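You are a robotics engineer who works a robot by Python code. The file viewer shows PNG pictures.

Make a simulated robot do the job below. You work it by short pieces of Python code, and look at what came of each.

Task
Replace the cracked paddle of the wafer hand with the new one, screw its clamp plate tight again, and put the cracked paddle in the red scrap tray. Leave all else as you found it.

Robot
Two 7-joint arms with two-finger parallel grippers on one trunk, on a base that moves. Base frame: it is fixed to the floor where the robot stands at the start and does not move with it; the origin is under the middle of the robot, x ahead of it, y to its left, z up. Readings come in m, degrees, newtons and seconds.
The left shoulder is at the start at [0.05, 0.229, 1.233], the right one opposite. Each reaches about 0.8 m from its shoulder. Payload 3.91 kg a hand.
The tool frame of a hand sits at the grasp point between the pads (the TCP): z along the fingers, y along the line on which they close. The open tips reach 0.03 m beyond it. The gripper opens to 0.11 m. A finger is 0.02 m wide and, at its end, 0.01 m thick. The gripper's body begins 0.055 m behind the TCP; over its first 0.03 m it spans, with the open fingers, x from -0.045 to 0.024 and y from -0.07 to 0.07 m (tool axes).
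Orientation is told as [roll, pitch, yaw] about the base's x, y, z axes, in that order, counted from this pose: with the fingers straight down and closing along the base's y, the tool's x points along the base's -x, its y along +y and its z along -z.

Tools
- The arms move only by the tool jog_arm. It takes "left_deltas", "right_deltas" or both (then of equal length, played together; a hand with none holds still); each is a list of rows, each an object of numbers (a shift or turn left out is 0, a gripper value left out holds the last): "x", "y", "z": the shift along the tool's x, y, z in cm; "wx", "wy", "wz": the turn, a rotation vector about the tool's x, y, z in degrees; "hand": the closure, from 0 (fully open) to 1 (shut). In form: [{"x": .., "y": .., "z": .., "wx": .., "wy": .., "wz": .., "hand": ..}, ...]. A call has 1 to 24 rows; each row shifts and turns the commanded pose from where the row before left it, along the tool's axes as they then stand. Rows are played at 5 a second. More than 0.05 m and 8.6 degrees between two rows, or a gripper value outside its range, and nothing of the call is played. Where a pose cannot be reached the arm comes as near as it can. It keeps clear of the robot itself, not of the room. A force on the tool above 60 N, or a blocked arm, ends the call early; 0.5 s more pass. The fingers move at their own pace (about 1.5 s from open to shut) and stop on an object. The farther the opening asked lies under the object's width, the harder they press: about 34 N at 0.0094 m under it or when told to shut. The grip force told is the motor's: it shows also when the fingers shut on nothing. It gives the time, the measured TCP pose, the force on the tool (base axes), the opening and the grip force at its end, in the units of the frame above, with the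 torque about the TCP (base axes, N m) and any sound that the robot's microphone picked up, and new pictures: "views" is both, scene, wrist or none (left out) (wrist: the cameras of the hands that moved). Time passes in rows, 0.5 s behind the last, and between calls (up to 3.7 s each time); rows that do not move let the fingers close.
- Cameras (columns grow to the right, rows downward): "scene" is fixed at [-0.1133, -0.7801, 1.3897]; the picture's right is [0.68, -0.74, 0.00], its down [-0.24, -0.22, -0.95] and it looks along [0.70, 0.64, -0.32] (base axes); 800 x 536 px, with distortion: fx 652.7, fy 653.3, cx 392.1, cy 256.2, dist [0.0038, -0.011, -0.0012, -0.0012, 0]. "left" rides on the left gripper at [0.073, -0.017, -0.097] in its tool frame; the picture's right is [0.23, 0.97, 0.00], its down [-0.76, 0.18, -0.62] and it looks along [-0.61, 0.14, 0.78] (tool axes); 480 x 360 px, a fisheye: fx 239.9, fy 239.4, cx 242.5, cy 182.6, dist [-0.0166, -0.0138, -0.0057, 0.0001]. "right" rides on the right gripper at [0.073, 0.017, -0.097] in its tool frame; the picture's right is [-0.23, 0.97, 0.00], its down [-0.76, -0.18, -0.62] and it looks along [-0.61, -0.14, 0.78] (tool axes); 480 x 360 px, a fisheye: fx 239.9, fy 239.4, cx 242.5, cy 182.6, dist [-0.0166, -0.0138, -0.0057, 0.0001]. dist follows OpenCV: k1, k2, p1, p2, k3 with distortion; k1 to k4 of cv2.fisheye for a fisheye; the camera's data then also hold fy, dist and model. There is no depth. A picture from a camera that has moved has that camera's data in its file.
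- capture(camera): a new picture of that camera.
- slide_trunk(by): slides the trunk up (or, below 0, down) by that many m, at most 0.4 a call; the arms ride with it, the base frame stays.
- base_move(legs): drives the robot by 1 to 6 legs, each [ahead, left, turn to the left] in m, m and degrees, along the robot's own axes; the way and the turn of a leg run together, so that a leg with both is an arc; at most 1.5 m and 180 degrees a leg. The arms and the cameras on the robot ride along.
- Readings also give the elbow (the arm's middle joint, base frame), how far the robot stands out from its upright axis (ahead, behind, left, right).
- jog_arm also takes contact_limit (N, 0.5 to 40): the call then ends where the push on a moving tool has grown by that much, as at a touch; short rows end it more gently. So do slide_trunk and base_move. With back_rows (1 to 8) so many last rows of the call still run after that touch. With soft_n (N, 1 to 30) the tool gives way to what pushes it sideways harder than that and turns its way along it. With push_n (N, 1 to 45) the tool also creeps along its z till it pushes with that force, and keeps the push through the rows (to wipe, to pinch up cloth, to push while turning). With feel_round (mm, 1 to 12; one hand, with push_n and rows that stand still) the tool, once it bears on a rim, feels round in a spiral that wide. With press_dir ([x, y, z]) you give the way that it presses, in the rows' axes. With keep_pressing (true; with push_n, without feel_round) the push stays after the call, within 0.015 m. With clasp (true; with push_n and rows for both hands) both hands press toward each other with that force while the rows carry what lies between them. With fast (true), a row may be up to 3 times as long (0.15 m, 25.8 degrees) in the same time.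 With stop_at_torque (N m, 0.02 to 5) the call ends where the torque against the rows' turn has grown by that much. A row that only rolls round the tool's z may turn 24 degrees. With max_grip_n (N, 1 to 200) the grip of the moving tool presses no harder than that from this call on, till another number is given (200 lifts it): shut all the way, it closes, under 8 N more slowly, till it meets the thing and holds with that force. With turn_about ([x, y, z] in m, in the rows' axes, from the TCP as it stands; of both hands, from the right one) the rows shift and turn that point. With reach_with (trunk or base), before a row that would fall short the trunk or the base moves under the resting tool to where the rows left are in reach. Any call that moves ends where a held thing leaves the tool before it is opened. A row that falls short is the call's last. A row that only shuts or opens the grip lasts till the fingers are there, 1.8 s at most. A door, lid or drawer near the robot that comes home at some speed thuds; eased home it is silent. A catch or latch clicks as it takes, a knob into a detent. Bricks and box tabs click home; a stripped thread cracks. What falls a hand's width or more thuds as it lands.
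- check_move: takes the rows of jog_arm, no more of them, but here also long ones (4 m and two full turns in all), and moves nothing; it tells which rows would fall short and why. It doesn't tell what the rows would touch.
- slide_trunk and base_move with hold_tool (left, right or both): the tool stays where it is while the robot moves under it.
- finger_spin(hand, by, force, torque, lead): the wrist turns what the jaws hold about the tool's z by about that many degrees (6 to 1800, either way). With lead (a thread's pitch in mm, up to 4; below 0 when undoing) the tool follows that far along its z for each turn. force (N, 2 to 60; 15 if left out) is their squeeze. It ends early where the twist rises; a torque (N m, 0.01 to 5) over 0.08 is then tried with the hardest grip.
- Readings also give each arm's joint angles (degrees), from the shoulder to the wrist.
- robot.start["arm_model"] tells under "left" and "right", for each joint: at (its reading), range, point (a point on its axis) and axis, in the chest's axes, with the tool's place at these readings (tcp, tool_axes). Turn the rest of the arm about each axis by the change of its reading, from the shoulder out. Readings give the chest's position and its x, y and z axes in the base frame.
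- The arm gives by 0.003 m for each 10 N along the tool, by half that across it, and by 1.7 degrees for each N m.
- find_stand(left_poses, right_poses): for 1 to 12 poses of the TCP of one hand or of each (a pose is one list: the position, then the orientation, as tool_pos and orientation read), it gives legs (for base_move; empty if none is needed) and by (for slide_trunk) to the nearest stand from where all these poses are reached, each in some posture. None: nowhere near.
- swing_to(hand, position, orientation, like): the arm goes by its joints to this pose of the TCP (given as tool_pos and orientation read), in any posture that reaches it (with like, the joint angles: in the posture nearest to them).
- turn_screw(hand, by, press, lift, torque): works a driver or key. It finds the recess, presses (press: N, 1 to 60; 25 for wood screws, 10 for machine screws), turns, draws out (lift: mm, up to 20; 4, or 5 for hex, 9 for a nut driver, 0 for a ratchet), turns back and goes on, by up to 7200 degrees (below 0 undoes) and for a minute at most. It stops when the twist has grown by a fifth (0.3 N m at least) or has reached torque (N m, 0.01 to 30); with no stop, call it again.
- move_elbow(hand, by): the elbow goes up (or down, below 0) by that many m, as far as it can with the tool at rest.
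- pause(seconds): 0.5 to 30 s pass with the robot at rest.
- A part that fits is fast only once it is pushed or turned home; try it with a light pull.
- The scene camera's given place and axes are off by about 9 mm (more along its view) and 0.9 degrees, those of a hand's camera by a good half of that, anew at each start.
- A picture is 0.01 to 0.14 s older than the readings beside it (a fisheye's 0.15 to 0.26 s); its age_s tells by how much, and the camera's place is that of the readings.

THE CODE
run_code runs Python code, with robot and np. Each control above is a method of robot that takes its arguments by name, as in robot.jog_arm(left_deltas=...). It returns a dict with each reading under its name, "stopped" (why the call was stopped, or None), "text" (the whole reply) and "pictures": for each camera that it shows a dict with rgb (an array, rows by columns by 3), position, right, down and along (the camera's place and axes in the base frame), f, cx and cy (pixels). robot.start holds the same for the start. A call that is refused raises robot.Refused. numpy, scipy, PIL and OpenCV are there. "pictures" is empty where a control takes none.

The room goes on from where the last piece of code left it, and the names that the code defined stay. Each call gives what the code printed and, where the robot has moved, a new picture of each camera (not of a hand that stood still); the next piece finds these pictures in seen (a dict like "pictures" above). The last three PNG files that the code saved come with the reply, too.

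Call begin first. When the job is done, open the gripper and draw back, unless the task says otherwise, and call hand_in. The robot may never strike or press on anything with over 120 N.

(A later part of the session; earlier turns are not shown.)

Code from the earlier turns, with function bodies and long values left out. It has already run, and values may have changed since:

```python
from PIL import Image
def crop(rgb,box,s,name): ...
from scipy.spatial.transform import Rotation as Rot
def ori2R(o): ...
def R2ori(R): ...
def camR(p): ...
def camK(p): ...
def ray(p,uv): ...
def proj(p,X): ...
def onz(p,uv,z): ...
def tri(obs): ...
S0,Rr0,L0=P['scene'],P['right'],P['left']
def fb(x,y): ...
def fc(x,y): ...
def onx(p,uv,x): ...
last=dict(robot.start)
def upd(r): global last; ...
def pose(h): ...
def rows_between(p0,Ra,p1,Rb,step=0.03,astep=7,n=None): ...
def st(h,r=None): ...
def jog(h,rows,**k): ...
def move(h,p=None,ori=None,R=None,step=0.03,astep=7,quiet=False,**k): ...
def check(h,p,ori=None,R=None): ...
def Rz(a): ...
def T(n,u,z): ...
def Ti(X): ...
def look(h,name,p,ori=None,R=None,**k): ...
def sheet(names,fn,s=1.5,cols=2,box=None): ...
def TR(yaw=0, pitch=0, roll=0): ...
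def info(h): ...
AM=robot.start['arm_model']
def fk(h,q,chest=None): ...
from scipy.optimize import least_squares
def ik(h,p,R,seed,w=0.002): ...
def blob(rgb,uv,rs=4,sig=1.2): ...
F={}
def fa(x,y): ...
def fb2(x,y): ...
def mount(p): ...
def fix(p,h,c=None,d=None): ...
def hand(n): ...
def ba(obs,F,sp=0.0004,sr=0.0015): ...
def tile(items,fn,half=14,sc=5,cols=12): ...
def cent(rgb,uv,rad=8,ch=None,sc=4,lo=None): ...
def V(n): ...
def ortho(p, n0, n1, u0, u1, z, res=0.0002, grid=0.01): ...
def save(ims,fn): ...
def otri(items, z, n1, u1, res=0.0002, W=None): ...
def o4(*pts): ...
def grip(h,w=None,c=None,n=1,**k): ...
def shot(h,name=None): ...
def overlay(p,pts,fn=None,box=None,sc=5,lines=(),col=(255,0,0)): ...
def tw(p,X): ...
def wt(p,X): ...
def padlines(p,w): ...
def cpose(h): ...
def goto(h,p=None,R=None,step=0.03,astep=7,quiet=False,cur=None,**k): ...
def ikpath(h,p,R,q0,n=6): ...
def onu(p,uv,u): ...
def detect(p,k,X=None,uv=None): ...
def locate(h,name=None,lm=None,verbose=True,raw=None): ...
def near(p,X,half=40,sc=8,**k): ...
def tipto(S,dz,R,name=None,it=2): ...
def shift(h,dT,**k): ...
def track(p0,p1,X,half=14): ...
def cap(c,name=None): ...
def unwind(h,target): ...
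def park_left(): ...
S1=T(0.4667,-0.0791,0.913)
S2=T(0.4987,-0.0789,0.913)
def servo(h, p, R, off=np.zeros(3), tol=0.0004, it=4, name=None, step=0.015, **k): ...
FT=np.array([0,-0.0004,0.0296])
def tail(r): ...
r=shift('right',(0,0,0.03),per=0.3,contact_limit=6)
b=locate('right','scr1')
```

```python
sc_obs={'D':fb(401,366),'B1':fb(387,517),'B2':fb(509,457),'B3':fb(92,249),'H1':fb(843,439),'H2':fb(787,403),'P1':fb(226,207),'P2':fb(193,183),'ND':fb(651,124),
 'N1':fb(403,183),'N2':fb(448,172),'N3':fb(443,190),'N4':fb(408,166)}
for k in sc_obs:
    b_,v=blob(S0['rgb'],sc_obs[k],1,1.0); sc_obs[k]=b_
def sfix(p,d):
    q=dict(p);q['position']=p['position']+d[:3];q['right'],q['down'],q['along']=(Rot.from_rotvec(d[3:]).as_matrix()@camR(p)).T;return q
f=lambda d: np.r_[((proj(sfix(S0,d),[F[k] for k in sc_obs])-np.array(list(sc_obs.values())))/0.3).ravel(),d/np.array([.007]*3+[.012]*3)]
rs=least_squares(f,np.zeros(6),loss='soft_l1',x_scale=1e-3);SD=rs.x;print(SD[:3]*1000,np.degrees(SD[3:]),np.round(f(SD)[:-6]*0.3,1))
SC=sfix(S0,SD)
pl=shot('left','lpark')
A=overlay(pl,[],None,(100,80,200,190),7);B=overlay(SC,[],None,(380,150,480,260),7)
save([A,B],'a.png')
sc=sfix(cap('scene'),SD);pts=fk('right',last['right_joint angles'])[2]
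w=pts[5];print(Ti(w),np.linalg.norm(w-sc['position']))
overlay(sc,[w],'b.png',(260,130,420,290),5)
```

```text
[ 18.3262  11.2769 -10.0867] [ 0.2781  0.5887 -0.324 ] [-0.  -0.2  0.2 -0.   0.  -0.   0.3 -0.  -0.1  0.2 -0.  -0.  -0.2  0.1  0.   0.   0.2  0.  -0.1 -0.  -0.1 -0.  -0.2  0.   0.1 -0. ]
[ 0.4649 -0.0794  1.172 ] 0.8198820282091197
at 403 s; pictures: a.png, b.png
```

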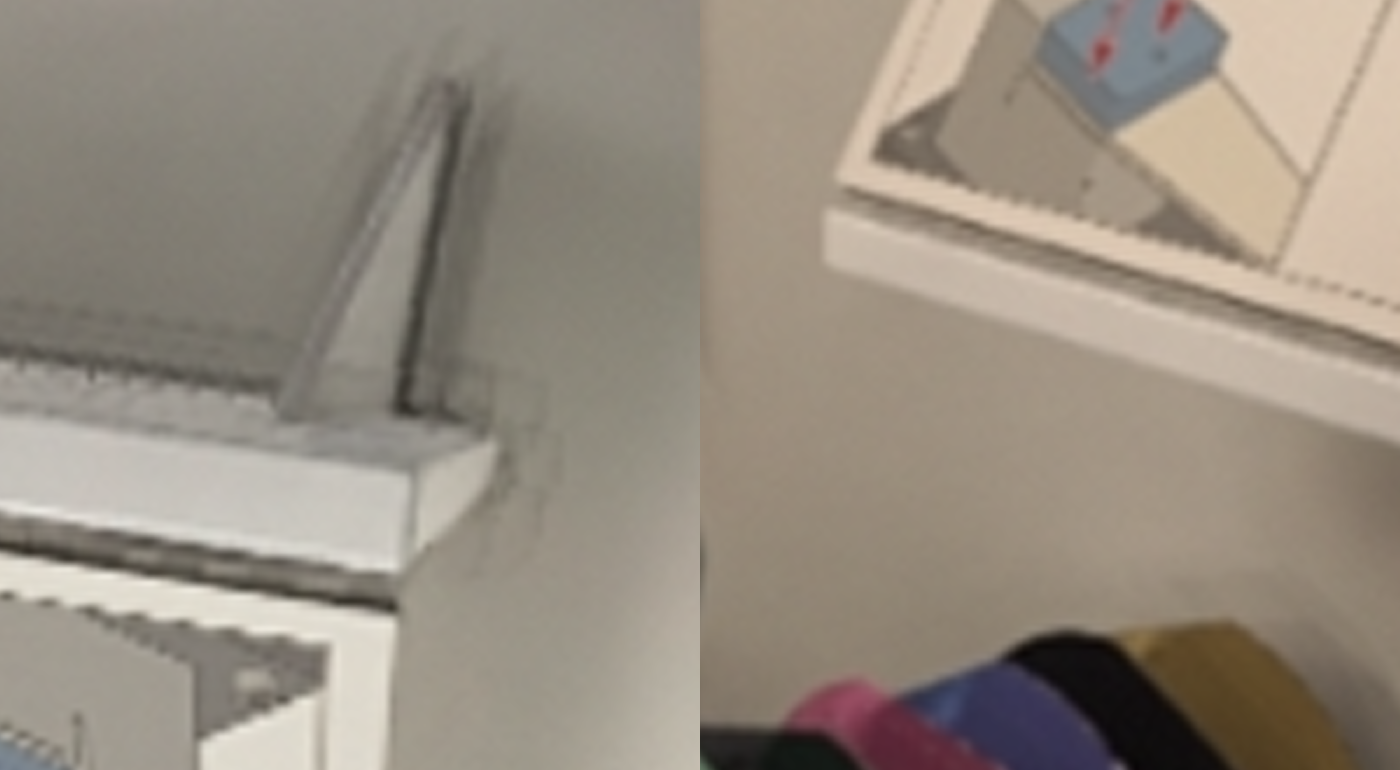

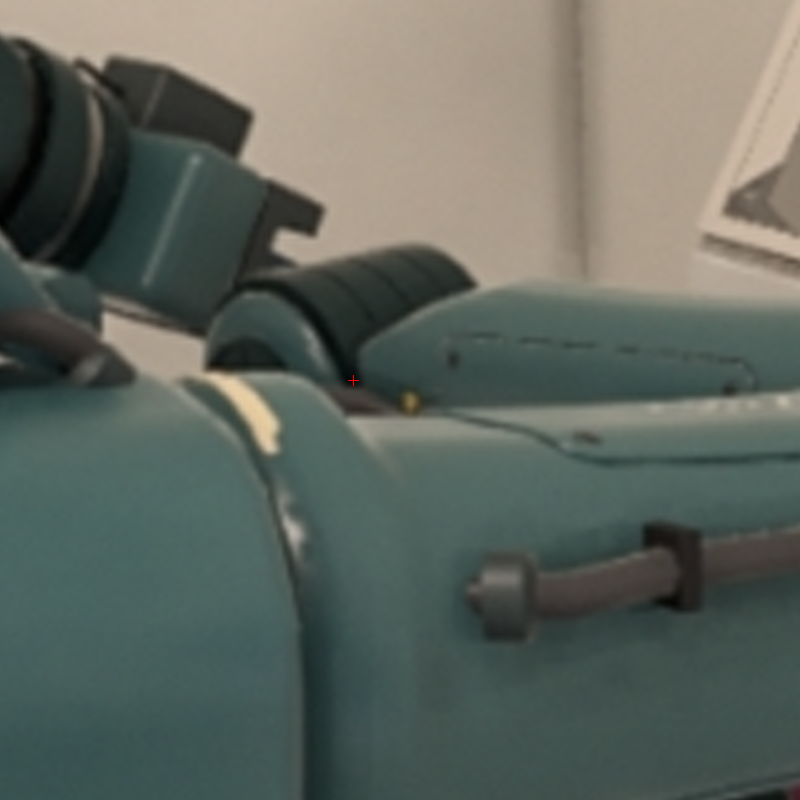

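```python
Xb,e=tri([(pl,(100+412/7,80+470/7)),(SC,(380+125/7,150+266/7))]);print('under corner',Ti(Xb),e)
Xt,e=tri([(pl,(100+402/7,80+575/7)),(SC,(380+126/7,150+210/7))]);print('top corner',Ti(Xt),e)
print('right front corner',Ti(onz(SC,(638,262),Xb[2])),'right back',Ti(onz(SC,(745,228),Xb[2])))
for H in('H1','H2'):
  for yaw in(0,30):
    q,e,mm=ikpath('right',F[H]+[0,0,0.052],TR(yaw),last['right_joint angles']);P_=fk('right',q)[2]
    print(H,yaw,np.round(q),e,'elbow',Ti(P_[3]),'wrist',Ti(P_[5]))
```

```text
under corner [0.65   0.0358 1.1464] [[0.1, 0.6], [0.1, 0.4]]
top corner [0.6507 0.0365 1.1594] [[-0.0, -0.0], [-0.0, -0.0]]
right front corner [ 0.6552 -0.3903  1.1464] right back [ 0.8634 -0.3931  1.1464]
H1 0 [  80.   55.  -97.   93.  -97.   76. -128.] 6.622537409243305e-05 elbow [ 0.4286 -0.5542  1.1921] wrist [ 0.6243 -0.339   1.1155]
H1 30 [  81.   55.  -98.   93.  -96.   75. -158.] 0.00012355170501514407 elbow [ 0.4293 -0.5539  1.1948] wrist [ 0.6243 -0.339   1.1155]
H2 0 [  80.   51.  -96.   92.  -97.   76. -125.] 5.779906779564491e-05 elbow [ 0.4416 -0.5364  1.1891] wrist [ 0.6241 -0.3089  1.1157]
H2 30 [  81.   51.  -98.   92.  -96.   76. -155.] 0.00010235228905147579 elbow [ 0.4423 -0.536   1.1921] wrist [ 0.624  -0.3088  1.1157]
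at 403 s; pictures: none, as the robot has not moved
```

```python
def axes(h,q):
    m=AM[h]; R=np.eye(3); out=[]
    for i in range(7):
        a=np.array(m['axis'][i]);a=a/np.linalg.norm(a); out.append(np.array(last['chest axes']).T@R@a)
        R=R@Rot.from_rotvec(a*np.radians(q[i]-m['at'][i])).as_matrix()
    return out
def cyl(c,a,r,L0,L1):
    a=a/np.linalg.norm(a);e1=np.cross(a,[.3,.2,.9]);e1/=np.linalg.norm(e1);e2=np.cross(a,e1)
    t=np.linspace(0,2*np.pi,36,endpoint=False)
    return np.array([c+a*l+r*(np.cos(x)*e1+np.sin(x)*e2) for l in np.linspace(L0,L1,14) for x in t])
def shelf_clear(h,q):
    p,R,P_=fk(h,q);ax=axes(h,q);fd=P_[3]-P_[5];L=np.linalg.norm(fd)
    pts=Ti(np.r_[cyl(P_[5],ax[5],0.031,-0.036,0.036),cyl(P_[5],fd,0.036,0.03,L)])
    dn=0.651-pts[:,0];dz=1.146-pts[:,2]
    d=np.where((dn>0)&(dz>0),np.hypot(dn,dz),np.maximum(dn,dz))
    return d.min()
def ik_elb(h,p,R,seed,ez):
    rg=np.array(AM[h]['range']); seed=np.clip(np.array(seed,float),rg[:,0]+1,rg[:,1]-1)
    def f(q):
        pp,RR,P_=fk(h,q)
        return np.r_[(pp-p)*100,Rot.from_matrix(RR@R.T).as_rotvec()*20,(P_[3][2]-ez)*5,(q-seed)*0.0003]
    s_=least_squares(f,seed,bounds=(rg[:,0],rg[:,1]));return s_.x,np.linalg.norm(f(s_.x)[:6])
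for ez in(1.02,1.05,1.1,1.19,1.28,1.34):
    o=[]
    for tilt in(0,3,5):
        R=TR(0,-tilt);p=F['H2']+[0,0,0.002]-R@(FT+[0,0,0.0167])
        q,e=ik_elb('right',p,R,[80,50,-96,92,-97,76,-125],ez);o.append((tilt,round(shelf_clear('right',q)*1000,1)))
    print(ez,o,np.round(q),round(e,3),Ti(fk('right',q)[2][3]))
```

```text
1.02 [(0, np.float64(3.7)), (3, np.float64(8.1)), (5, np.float64(13.5))] [  34.   34.  -28.   97. -137.  106. -139.] 0.0 [ 0.3806 -0.4888  1.0202]
1.05 [(0, np.float64(3.3)), (3, np.float64(7.3)), (5, np.float64(12.7))] [  39.   41.  -39.   97. -129.  100. -133.] 0.0 [ 0.3921 -0.5136  1.0502]
1.1 [(0, np.float64(3.0)), (3, np.float64(6.3)), (5, np.float64(12.1))] [  51.   49.  -58.   97. -118.   91. -127.] 0.0 [ 0.4092 -0.5378  1.1001]
1.19 [(0, np.float64(3.0)), (3, np.float64(5.5)), (5, np.float64(11.7))] [  80.   53.  -98.   97. -103.   73. -120.] 0.0 [ 0.4354 -0.5451  1.19  ]
1.28 [(0, np.float64(3.0)), (3, np.float64(5.5)), (5, np.float64(11.6))] [ 106.   44. -136.   97.  -86.   53. -119.] 0.0 [ 0.4563 -0.5092  1.2799]
1.34 [(0, np.float64(3.0)), (3, np.float64(5.7)), (5, np.float64(11.6))] [ 113.   38. -147.   97.  -78.   45. -120.] 0.005 [ 0.4616 -0.4838  1.3101]
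at 403 s; pictures: none, as the robot has not moved
```

```python
SCT=FT+[0,0,0.0167]
move('right',T(0.53,-0.2,0.98),R=TR(30))
move('right',T(0.56,-0.30,0.96),R=TR(0,-5))
R5=TR(0,-5)
move('right',F['H1']+T(-0.035,0,0.004)-R5@SCT,R=R5,step=0.015);info('right');print('clear',shelf_clear('right',last['right_joint angles']))
b=locate('right','h1a');print('tip',Ti(tw(b,SCT))*1000)
near(b,tw(b,SCT),fn='a.png',pts=[tw(b,SCT),F['H1'],F['H2']],half=60,sc=8)
```

```text
right t 404.4 pos [0.4734, -0.3106, 0.9816] ori [0.1, -0.2, 17.3] F [0.6, -0.1, 0.0] M [-0.01, 0.03, 0.04] w 0.0087 g 19.2 stop None
right t 405.8 pos [0.4788, -0.4179, 0.9611] ori [0.1, -5.0, -12.5] F [0.2, -0.4, 0.4] M [0.0, -0.02, 0.01] w 0.0087 g 19.6 stop None
right t 407.2 pos [0.497, -0.4583, 0.9211] ori [-0.4, -5.2, -12.9] F [0.0, -0.1, -0.4] M [-0.04, -0.03, -0.03] w 0.0087 g 19.1 stop None
   q [79.9, 60.5, -98.6, 106.5, -104.8, 72.6, -118.1] elbow(T) [ 0.4099 -0.5766  1.19  ] chest z 1.2243
clear 0.043094604012089824
  loc right T [ 0.5851 -0.3375  0.9212] ori [-0.38 -5.17 -0.11] corr mm [-0.3 -0.5 -0.2] lm {'H2': 0.0}
tip [ 589.2481 -338.2372  875.1194]
at 408 s; pictures: scene, right, a.png
```

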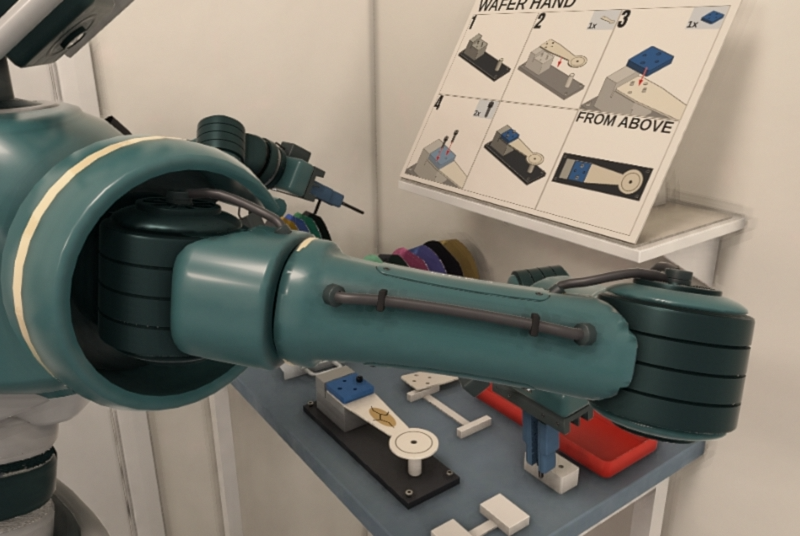

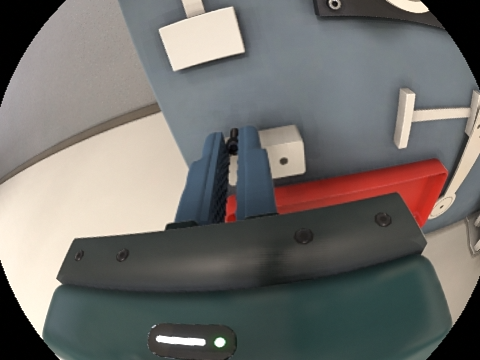

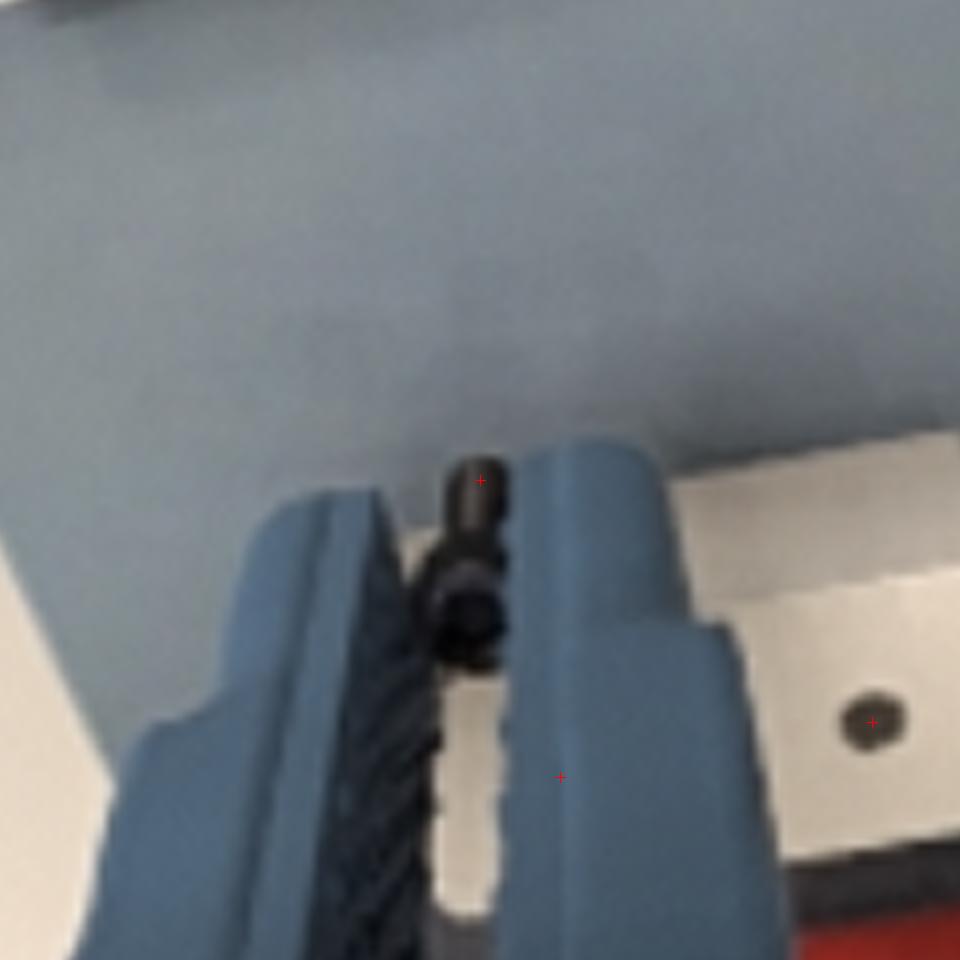

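```python
shift('right',(0,0,0.0028))
shift('right',(0.034,-0.0005,0),per=0.7,contact_limit=3);st('right');print('clear',shelf_clear('right',last['right_joint angles']))
b=servo('right',F['H1']+[0,0,0.003],R5,SCT,tol=0.0005,it=3)
print('clear',shelf_clear('right',last['right_joint angles']))
near(b,tw(b,SCT),fn='a.png',pts=[tw(b,SCT),F['H1'],F['H2']],half=60,sc=8)
```

```text
right t 410.0 pos [0.53, -0.466, 0.9258] ori [-0.3, -5.1, -12.8] F [0.3, -0.5, -0.4] M [0.02, 0.01, 0.01] w 0.0087 g 19.6 stop None
clear 0.010767152739817551
servo it 3 err mm [ 1.92 -0.08  1.58] deg [ 0.12 -0.49  0.29] lm []
right t 413.9 pos [0.5322, -0.467, 0.9242] ori [0.1, -5.5, -12.4] F [0.5, -1.2, -0.9] M [0.03, 0.0, 0.03] w 0.0087 g 19.0 stop None
clear 0.011749700751330003
at 414 s; pictures: scene, right, a.png
```

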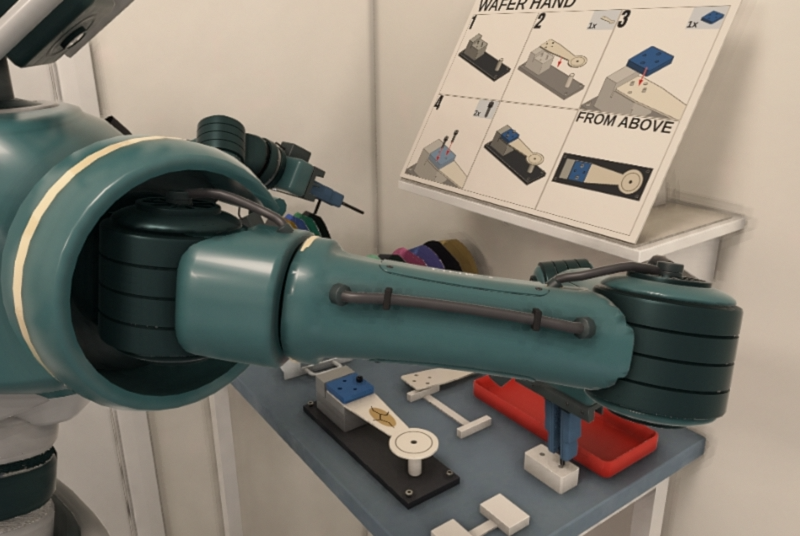

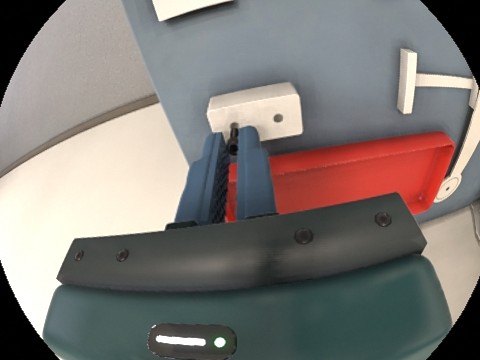

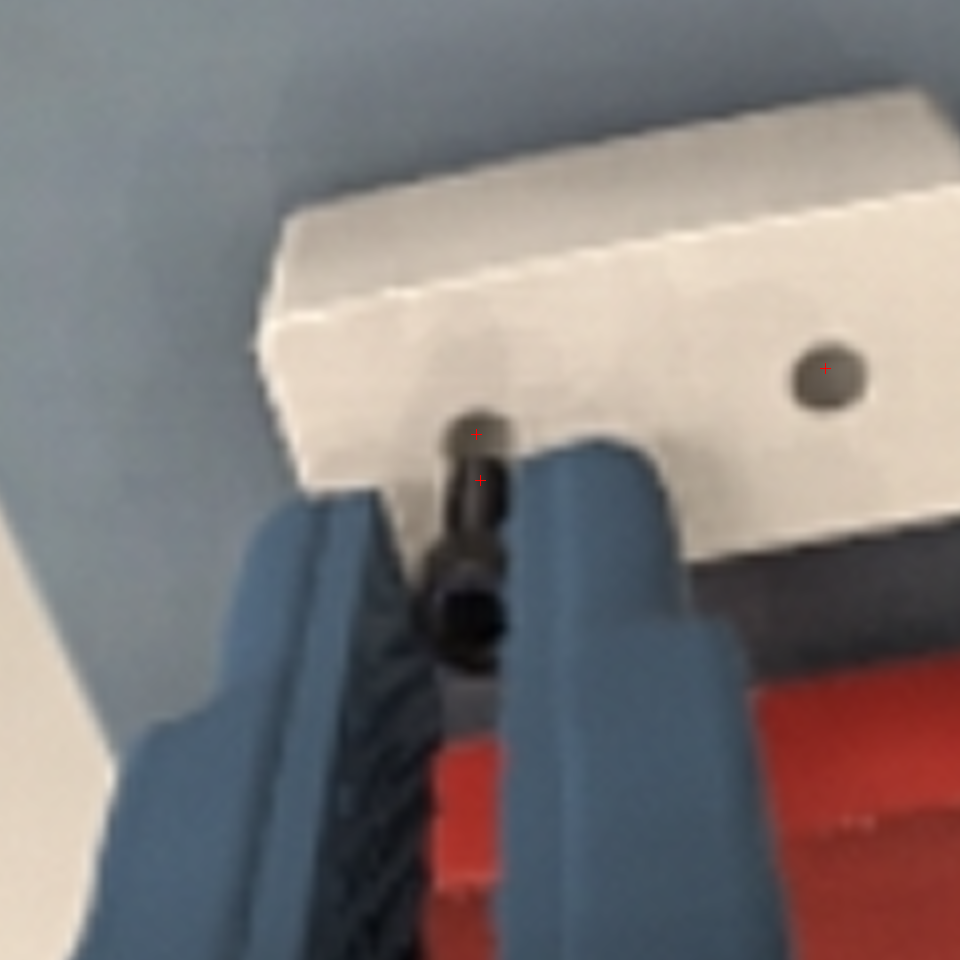

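```python
RADMM={'D':3.6,'P':2.4,'S':5.2,'H':3.0,'N':2.6,'Q':3.0}
_detect=detect
def detect(p,k,X=None,uv=None):
    X=F[k] if X is None else X
    if k[0]=='B': return _detect(p,k,X,uv)
    if uv is None: uv=proj(p,X)
    if not(8<uv[0]<472 and 8<uv[1]<352): return None
    rp=RADMM[k[0]]*1e-3*240/np.linalg.norm(X-p['position'])
    b,v=blob(p['rgb'],uv,4,max(1.2,rp*0.65))
    if b is None or v<0.06: return None
    rad=int(round(rp*1.8+1.5)); ch='b' if k[0] in 'PSQ' else None
    c=cent(p['rgb'],b,rad,ch)
    if c is not None: c=cent(p['rgb'],c,rad,ch)
    return c
def servo(h,p,R,off=np.zeros(3),tol=0.0004,it=4,name=None,step=0.015,atol=0.5,**k):
    for i in range(it+1):
        b=locate(h,name,verbose=False); e=tw(b,off)-p; ea=Rot.from_matrix(b['R']@R.T).as_rotvec(degrees=True)
        print('   it',i,np.round(Ti(e)*1000,2),np.round(Ti(ea),2),list(b['obs']))
        if (np.linalg.norm(e[:2])<tol and abs(e[2])<2*tol and np.linalg.norm(ea)<atol) or i==it: break
        Rt=R if np.linalg.norm(ea)>atol else b['R']
        r=goto(h,p-Rt@off,Rt,step=step,cur=(b['tcp'],b['R']),quiet=True,**k)
        if r['stopped']: print('STOP',r['stopped']); b=locate(h,name,verbose=False); break
    st(h)
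    return b
SCT=FT+[0,-0.0002,0.0167]
b=servo('right',F['H1']+[0,0,0.0025],R5,SCT,tol=0.0005,it=3,atol=1.0)
near(b,tw(b,SCT),fn='a.png',pts=[tw(b,SCT),F['H1'],F['H2']],half=60,sc=8)
```

```text
it 0 [ 1.07 -0.37  1.73] [ 0.12 -0.48  0.29] ['H2']
   it 1 [-1.19  0.04 -0.45] [ 0.14 -0.53  0.32] ['H2']
   it 2 [ 0.49  0.25 -0.91] [ 0.15 -0.53  0.37] ['H2']
   it 3 [0.26 0.19 0.44] [ 0.1  -0.43  0.27] ['H2']
right t 417.2 pos [0.5317, -0.4666, 0.9224] ori [0.1, -5.5, -12.4] F [0.1, -0.5, 0.6] M [0.02, 0.01, 0.0] w 0.0087 g 19.3 stop None
at 417 s; pictures: scene, a.png
```

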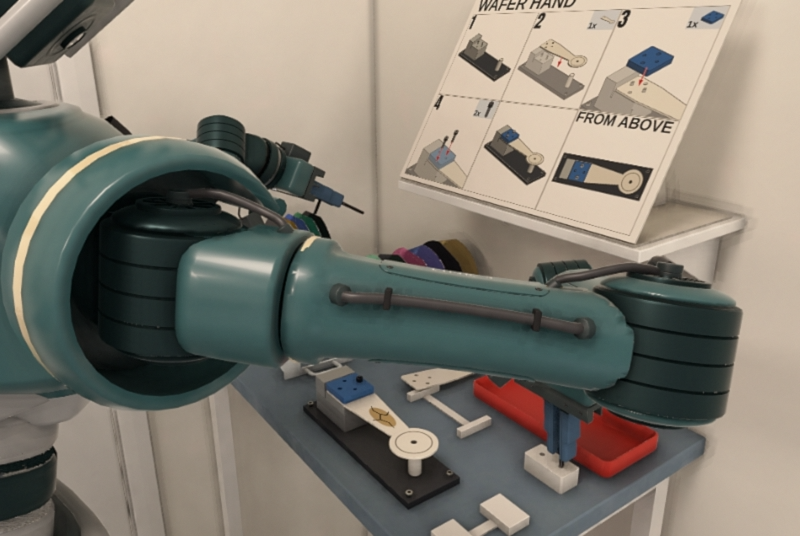

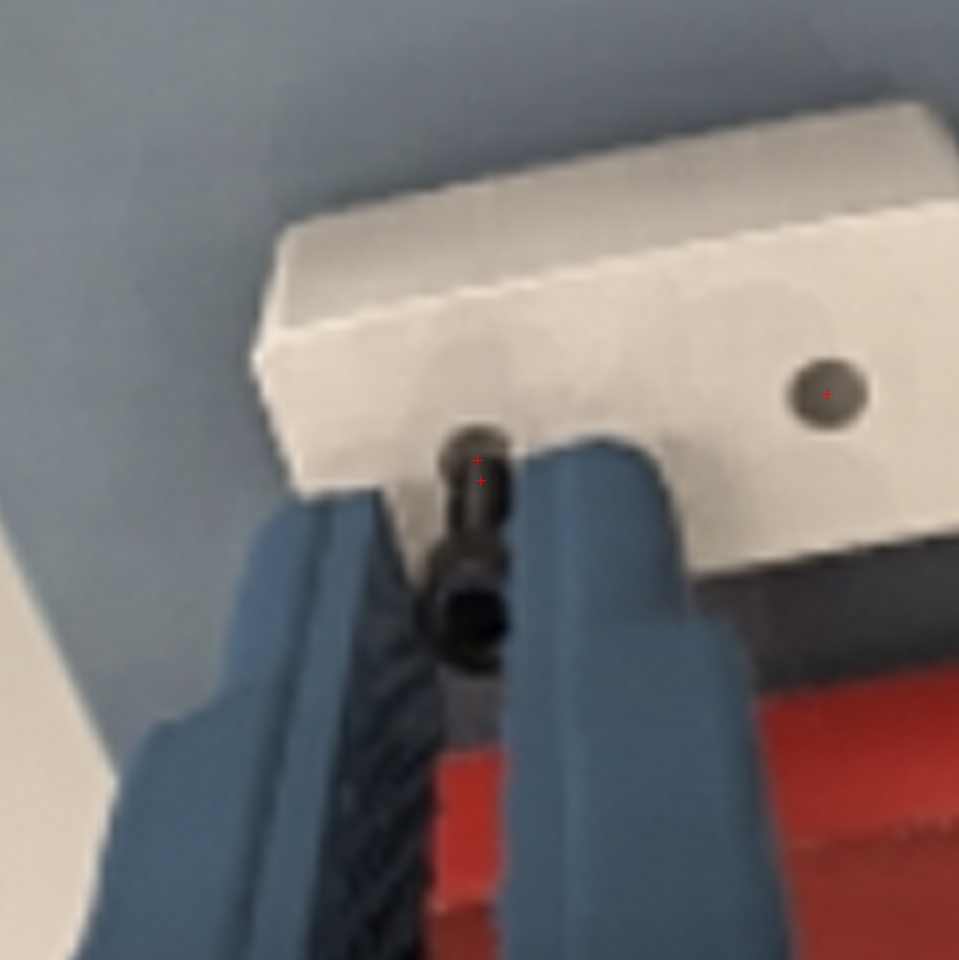

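```python
r=shift('right',(-0.0003,-0.0001,-0.006),per=0.06,contact_limit=3);st('right')
b=locate('right');print('tip',Ti(tw(b,SCT)-F['H1'])*1000);st('right')
near(b,tw(b,SCT),fn='a.png',pts=[tw(b,SCT),F['H1'],F['H2']],half=60,sc=8)
```

```text
right t 419.8 pos [0.5299, -0.4662, 0.9166] ori [0.1, -5.5, -12.4] F [0.6, -0.7, 0.0] M [0.0, 0.01, -0.01] w 0.0087 g 19.1 stop None
  loc right T [ 0.6191 -0.3384  0.9168] ori [ 0.13 -5.48  0.31] corr mm [0.1 0.1 0.1] lm {'H2': 0.0}
tip [-0.6     0.174  -2.7551]
right t 420.4 pos [0.5299, -0.4662, 0.9167] ori [0.1, -5.5, -12.4] F [0.5, 0.4, -0.4] M [0.01, -0.02, 0.02] w 0.0087 g 19.3 stop None
at 420 s; pictures: scene, right, a.png
```

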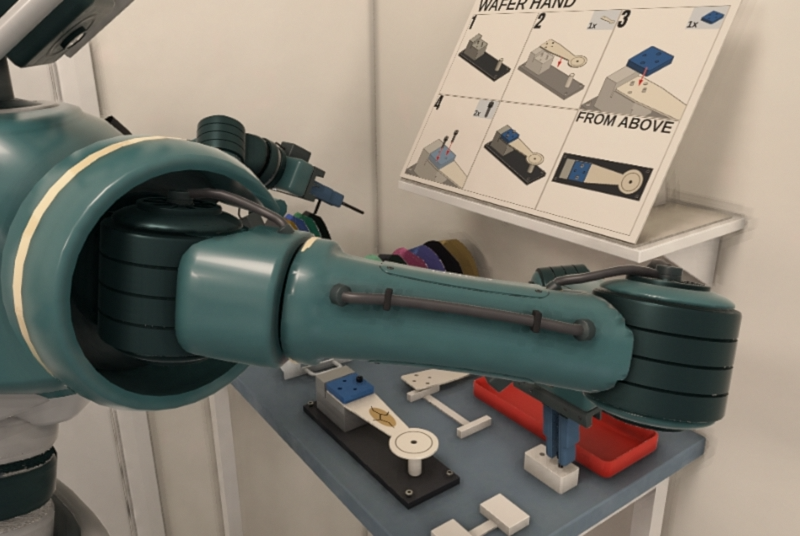

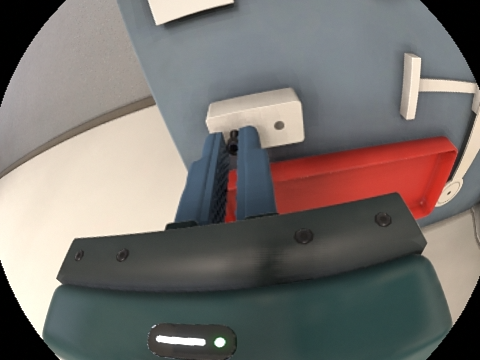

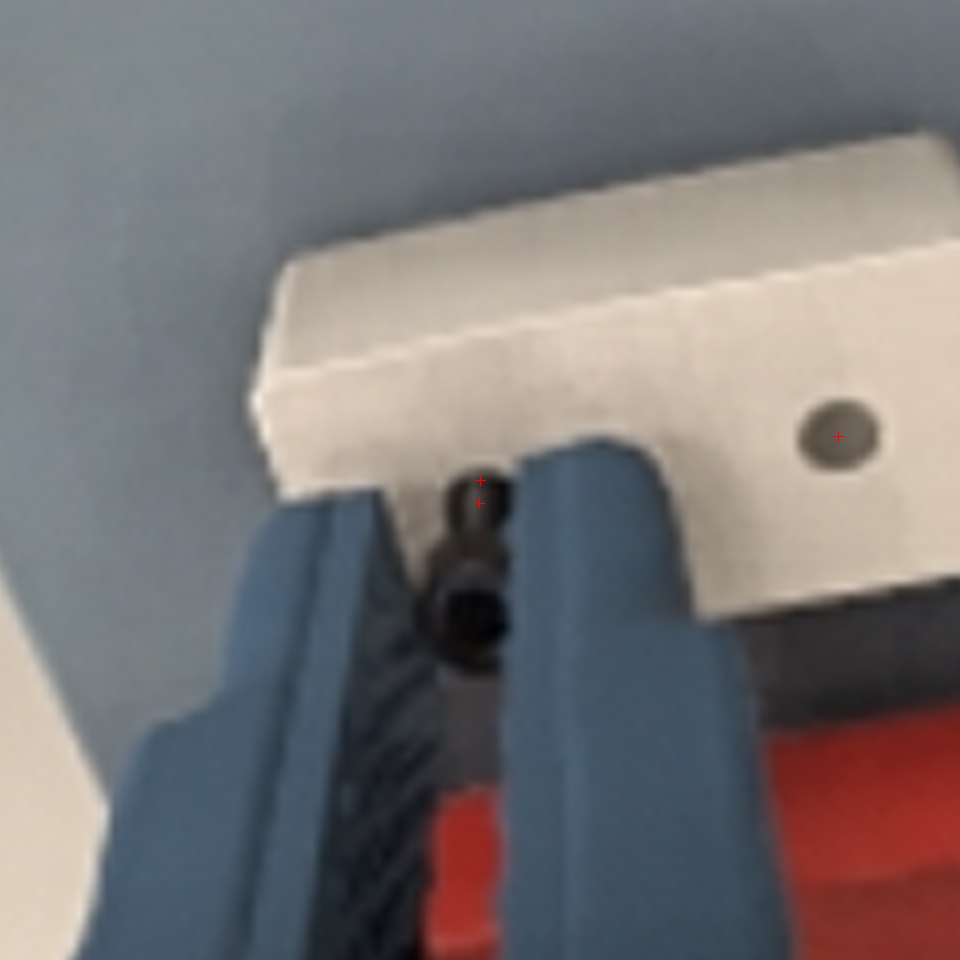

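```python
Rv=TR(0,-0.5)
r=goto('right',F['H1']+[0,0,-0.0055]-Rv@SCT,Rv,astep=0.6,cur=(b['tcp'],b['R']),contact_limit=4,quiet=True);st('right')
b=locate('right');e=Ti(tw(b,SCT)-F['H1']);print('tip',e*1000,'clear',shelf_clear('right',last['right_joint angles']))
if not r['stopped']:
    r=shift('right',(-e[0]*0.6,-e[1]*0.6,-0.0155-e[2]),per=0.08,contact_limit=3);st('right')
    b=locate('right');print('tip',Ti(tw(b,SCT)-F['H1'])*1000);st('right')
near(b,tw(b,SCT),fn='a.png',pts=[tw(b,SCT),F['H1'],F['H2']],half=60,sc=8)
```

```text
right t 422.6 pos [0.5342, -0.4668, 0.917] ori [0.1, -0.6, -12.8] F [0.5, -1.5, -0.4] M [0.01, 0.05, -0.01] w 0.0087 g 19.1 stop None
  loc right T [ 0.6232 -0.338   0.9165] ori [ 0.11 -0.52 -0.03] corr mm [-0.4 -0.  -0.2] lm {'H2': 0.0}
tip [-0.5207  0.5023 -3.3334] clear 0.010134067885806397
right t 427.2 pos [0.5353, -0.468, 0.902] ori [0.1, -0.6, -12.8] F [-1.0, -0.5, 0.1] M [-0.01, 0.02, -0.02] w 0.0087 g 18.9 stop stopped in row 17 (right hand): the force on the tool changed by as much as was asked; the commanded pose now lies on the row's line, as far along as the tool got
  loc right T [ 0.6243 -0.3387  0.9032] ori [ 0.1  -0.5  -0.04] corr mm [-0.4  0.2 -0.2] lm {'H2': 0.0}
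tip [  0.4998  -0.1758 -16.5816]
right t 427.8 pos [0.5353, -0.468, 0.902] ori [0.1, -0.6, -12.8] F [0.2, -0.3, 0.5] M [0.0, -0.01, -0.01] w 0.0087 g 18.7 stop None
at 428 s; pictures: scene, right, a.png
```

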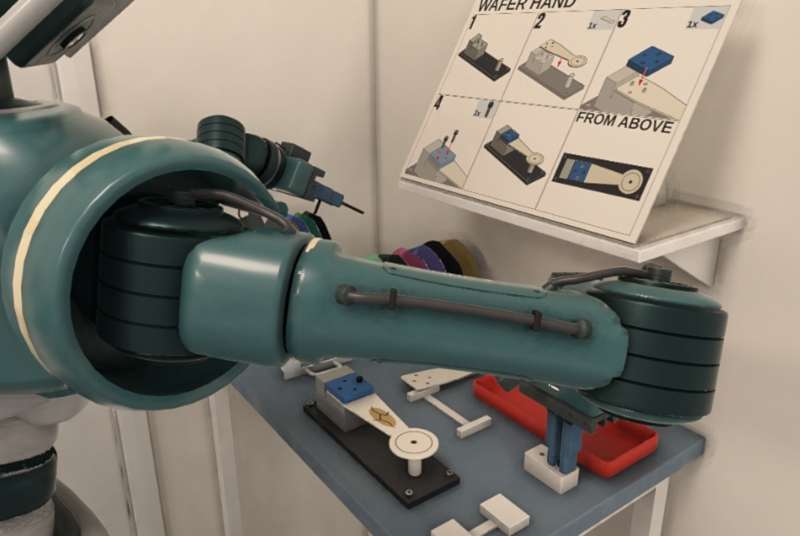

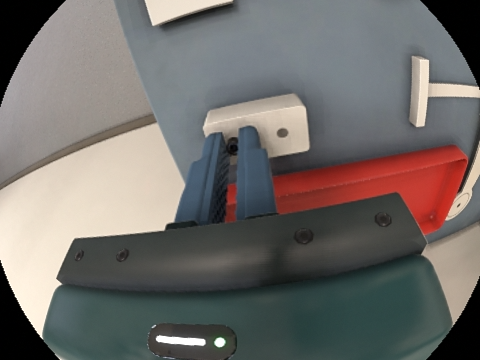

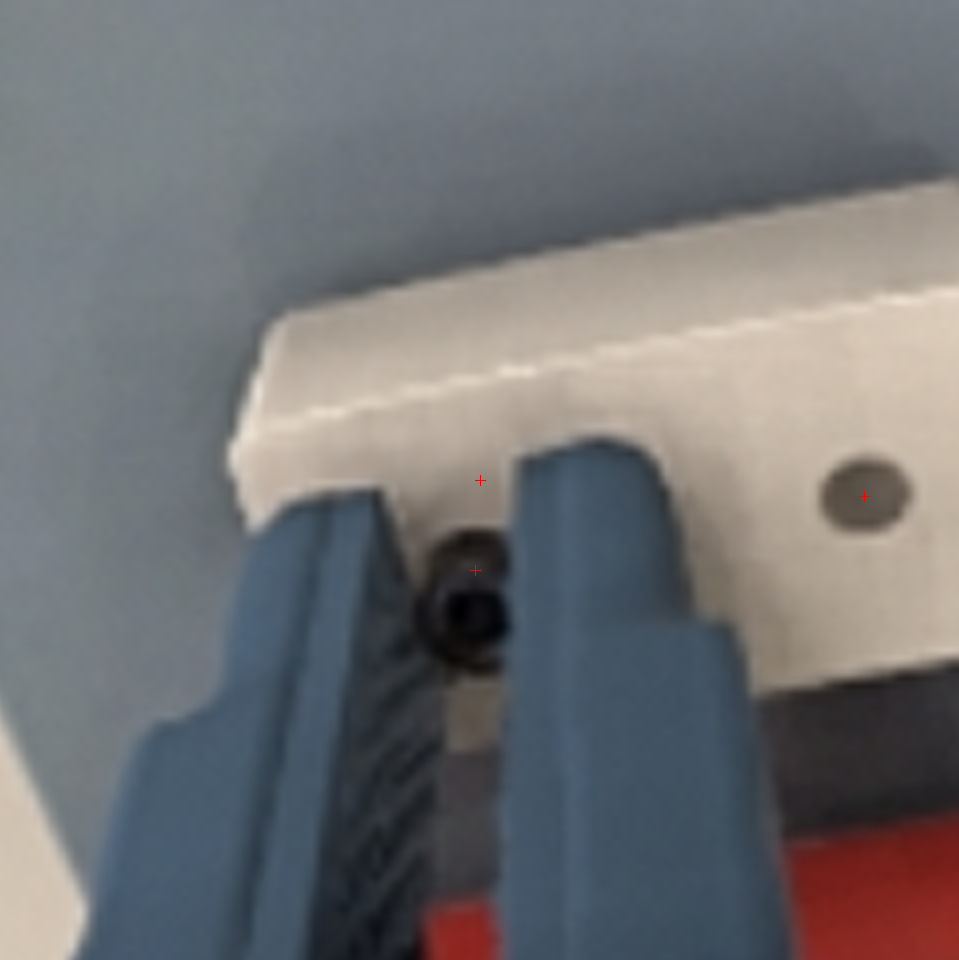

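```python
shift('right',(0,0,0.0005))
grip('right',0.018)
shift('right',(0,0,0.011),per=0.3)
b=locate('right','h1done');A=near(b,F['H1'],pts=[F['H1'],F['H2']],half=50,sc=7)
shift('right',(-0.06,0,0),per=1.5);shift('right',(0,0,0.05))
move('right',T(0.52,-0.15,0.975),R=TR(0));
move('right',S2+[0,0,0.02]-TR(0)@FT,R=TR(0));info('right')
LM=['D','P1','P2','B1','B2','B3','B4','H2','N1','N2','N3','N4']
b=servo('right',S2+[0,0,0.012],TR(0),FT,tol=0.0006,it=3)
B=near(b,S2,pts=[tw(b,FT),S2+[0,0,0.007]],lines=padlines(b,last['right_width']),half=50,sc=7)
save([A,B],'a.png')
```

```text
right t 429.0 pos [0.5353, -0.4682, 0.902] ori [0.1, -0.6, -12.8] F [-0.5, -0.4, 0.6] M [0.03, -0.03, 0.0] w 0.0177 g 0.1 stop None
  loc right T [ 0.6238 -0.3387  0.9151] ori [ 0.12 -0.5  -0.03] corr mm [-0.3  0.2 -0.2] lm {'H2': 0.0}
right t 434.8 pos [0.4746, -0.2612, 0.977] ori [-0.1, 0.2, -13.0] F [-0.1, -0.2, -0.1] M [0.01, 0.02, 0.06] w 0.0177 g 0.1 stop None
right t 435.8 pos [0.4715, -0.1855, 0.9612] ori [0.1, 0.0, -12.3] F [0.3, -0.5, 0.0] M [-0.02, 0.01, 0.01] w 0.0177 g 0.0 stop None
   q [81.3, 19.2, -94.7, 98.8, -99.3, 83.8, -87.4] elbow(T) [ 0.4968 -0.3805  1.1848] chest z 1.2323
   it 0 [ 1.14 -0.    5.59] [ 0.17 -0.08  0.45] ['D', 'P1', 'P2', 'B1', 'B3', 'B4', 'H2']
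   it 1 [0.12 0.6  0.48] [0.19 0.01 0.47] ['D', 'P1', 'P2', 'B1', 'B3']
   it 2 [ 0.25  0.53 -0.61] [ 0.17 -0.05 -0.06] ['D', 'P1', 'P2', 'B1', 'B3', 'B4']
right t 438.5 pos [0.47, -0.1863, 0.9547] ori [0.2, 0.0, -12.8] F [0.2, -0.2, 0.4] M [0.0, -0.01, 0.02] w 0.0177 g 0.1 stop None
at 439 s; pictures: scene, right, a.png
```

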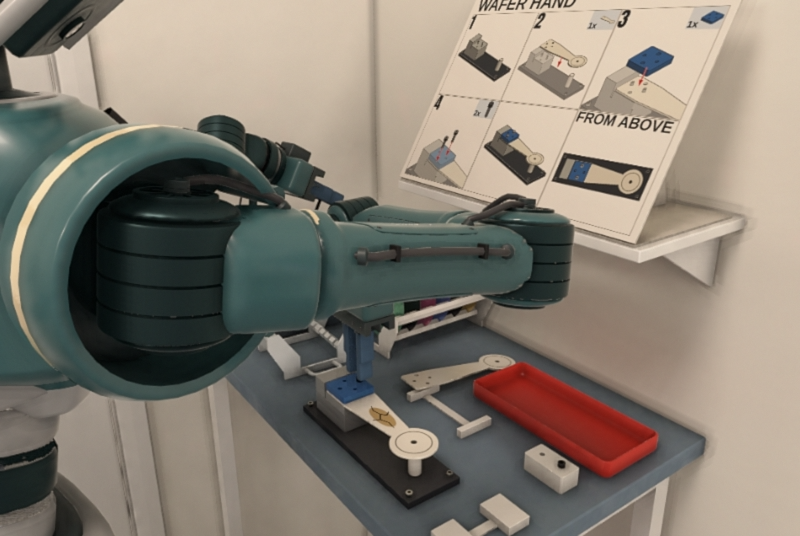

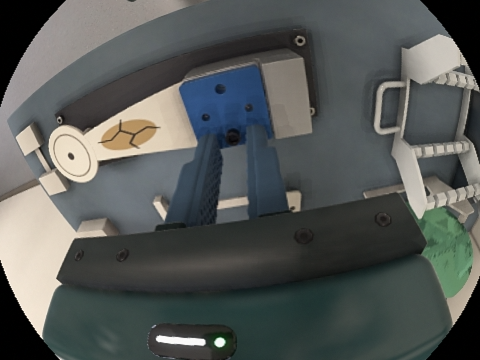

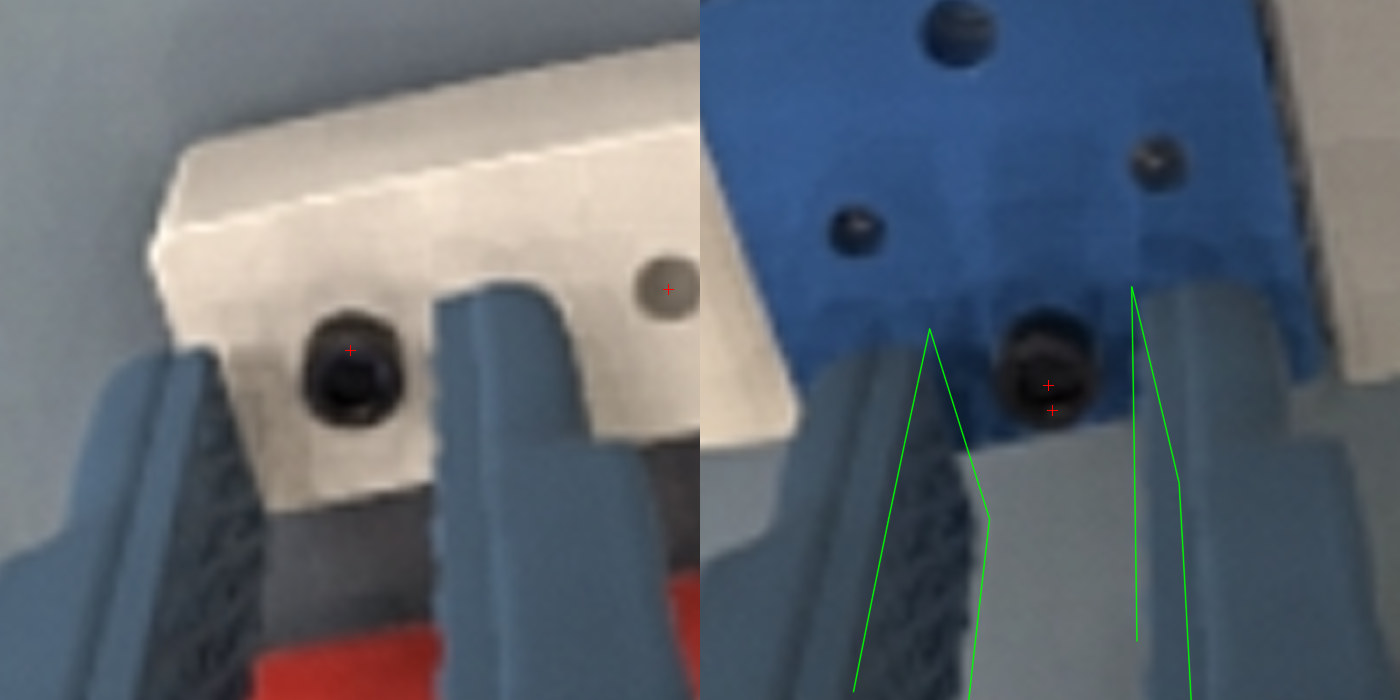

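```python
r=shift('right',(-0.0002,-0.0005,-0.0100),per=0.15,contact_limit=3);st('right')
b=locate('right');e=Ti(tw(b,FT)-S2);print('tip',e*1000)
if e[2]<0.0006 or e[2]>0.0018 or np.hypot(e[0],e[1])>0.0008:
    shift('right',(-e[0]*.7,-e[1]*.7,0.0012-e[2]));b=locate('right');e=Ti(tw(b,FT)-S2);print('tip',e*1000)
r=upd(robot.finger_spin(hand='right',by=-1800,force=15,lead=-0.8));st('right');info('right');tail(r)
b=locate('right');print('tip',Ti(tw(b,FT)-S2)*1000)
near(b,S2,fn='a.png',pts=[tw(b,FT),S2+[0,0,0.006],S2+[0,0,0.011],S2+[0,0,0.016]],lines=padlines(b,last['right_width']))
```

```text
right t 440.3 pos [0.4696, -0.1873, 0.9454] ori [0.1, 0.1, -12.8] F [0.0, 0.2, 0.9] M [0.03, 0.01, 0.0] w 0.0177 g 0.0 stop None
  loc right T [ 0.499  -0.0796  0.9451] ori [ 0.22 -0.   -0.04] corr mm [-0.   1.3 -0.9] lm {'D': 0.1, 'P1': 0.1, 'P2': 0.0, 'B1': 0.1, 'B3': 0.1}
tip [ 0.3373 -0.9392  2.4658]
  loc right T [ 0.4987 -0.0781  0.943 ] ori [ 0.22 -0.03 -0.  ] corr mm [-0.2 -0.2 -0. ] lm {'D': 0.1, 'P1': 0.1, 'P2': 0.1, 'B1': 0.1, 'B3': 0.1}
tip [-0.0015  0.4973  0.4159]
right t 505.9 pos [0.4692, -0.1859, 0.9473] ori [-0.2, -0.2, 48.1] F [0.0, -0.3, 0.4] M [0.02, 0.01, 0.02] w 0.0166 g 0.0 stop None
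   q [82.1, 18.9, -98.1, 98.5, -99.3, 80.5, -147.2] elbow(T) [ 0.4956 -0.3761  1.1905] chest z 1.2322
fingers rolled: -960.0
strokes: 6
  loc right T [ 0.4982 -0.0792  0.9464] ori [-0.05 -0.16 60.76] corr mm [ 0.1  0.8 -0.4] lm {'P1': 0.1, 'P2': 0.0, 'B3': 0.1, 'N2': 0.1, 'N3': 0.0}
tip [-0.0708 -0.4154  3.7834]
at 507 s; pictures: scene, right, a.png
```

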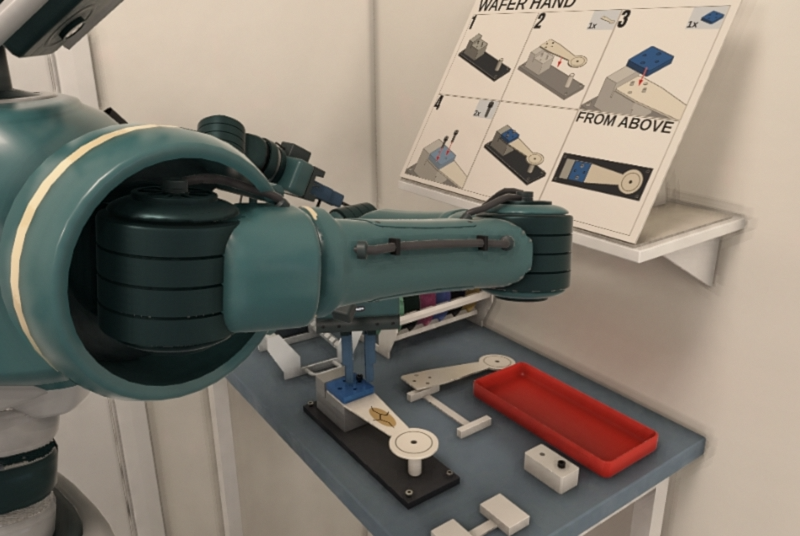

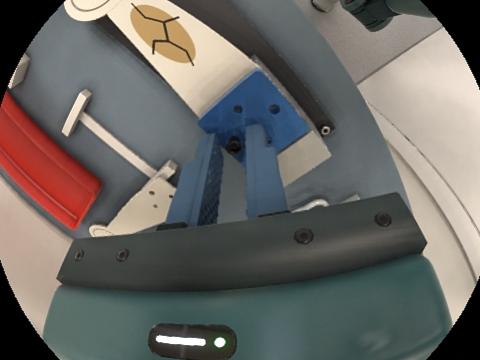

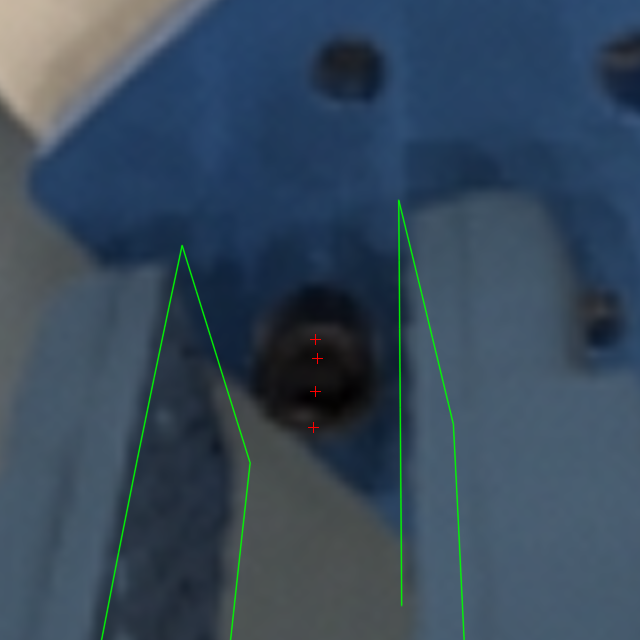

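```python
r=upd(robot.finger_spin(hand='right',by=-1800,force=15,lead=-0.8));st('right');info('right');tail(r)
b=locate('right');print('tip',Ti(tw(b,FT)-S2)*1000)
if r['stopped'] and 'come off' in r['stopped']:
    r=shift('right',(0,0,0.03),per=0.3,contact_limit=6);st('right')
    b=locate('right','scr2');print('tip',Ti(tw(b,FT))*1000)
A=near(b,tw(b,FT+[0,0,0.01]),pts=[tw(b,FT+[0,0,z]) for z in(-0.005,0,0.01,0.02)],half=35,sc=12)
B=np.array(Image.fromarray(cap('scene')['rgb']).crop((290,300,410,420)).resize((A.shape[0],A.shape[0]),Image.LANCZOS));save([A,B],'a.png')
```

```text
right t 544.7 pos [0.4693, -0.1877, 0.9534] ori [0.4, 0.0, 48.5] F [-0.1, 0.9, 0.1] M [0.0, -0.04, 0.02] w 0.0086 g 19.6 stop it has come off its thread and is still held
   q [82.1, 19.3, -96.9, 98.6, -98.5, 81.5, -148.2] elbow(T) [ 0.494  -0.3779  1.1916] chest z 1.2322
fingers rolled: -540.0
strokes: 4
stopped: it has come off its thread and is still held
  loc right T [ 0.499  -0.0798  0.953 ] ori [ 0.49  0.05 61.21] corr mm [-0.3  0.4 -0. ] lm {'P1': 0.2, 'P2': 0.2, 'B3': 0.1, 'N1': 0.2, 'N2': 0.1, 'N3': 0.1, 'N4': 0.1}
tip [ 0.4042 -0.9508 10.4017]
right t 547.7 pos [0.4685, -0.187, 0.9832] ori [0.4, -0.1, 48.5] F [0.3, -0.3, -0.3] M [-0.02, -0.02, 0.01] w 0.0086 g 19.5 stop None
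  loc right T [ 0.4987 -0.0792  0.9831] ori [ 0.45 -0.01 61.16] corr mm [ 0.   0.7 -0.3] lm {'P1': 0.0, 'P2': 0.0, 'B3': 0.1, 'H2': 0.1, 'N1': 0.1, 'N2': 0.2, 'N3': 0.0, 'N4': 0.2}
tip [498.8532 -79.2879 953.4812]
at 548 s; pictures: scene, right, a.png
```

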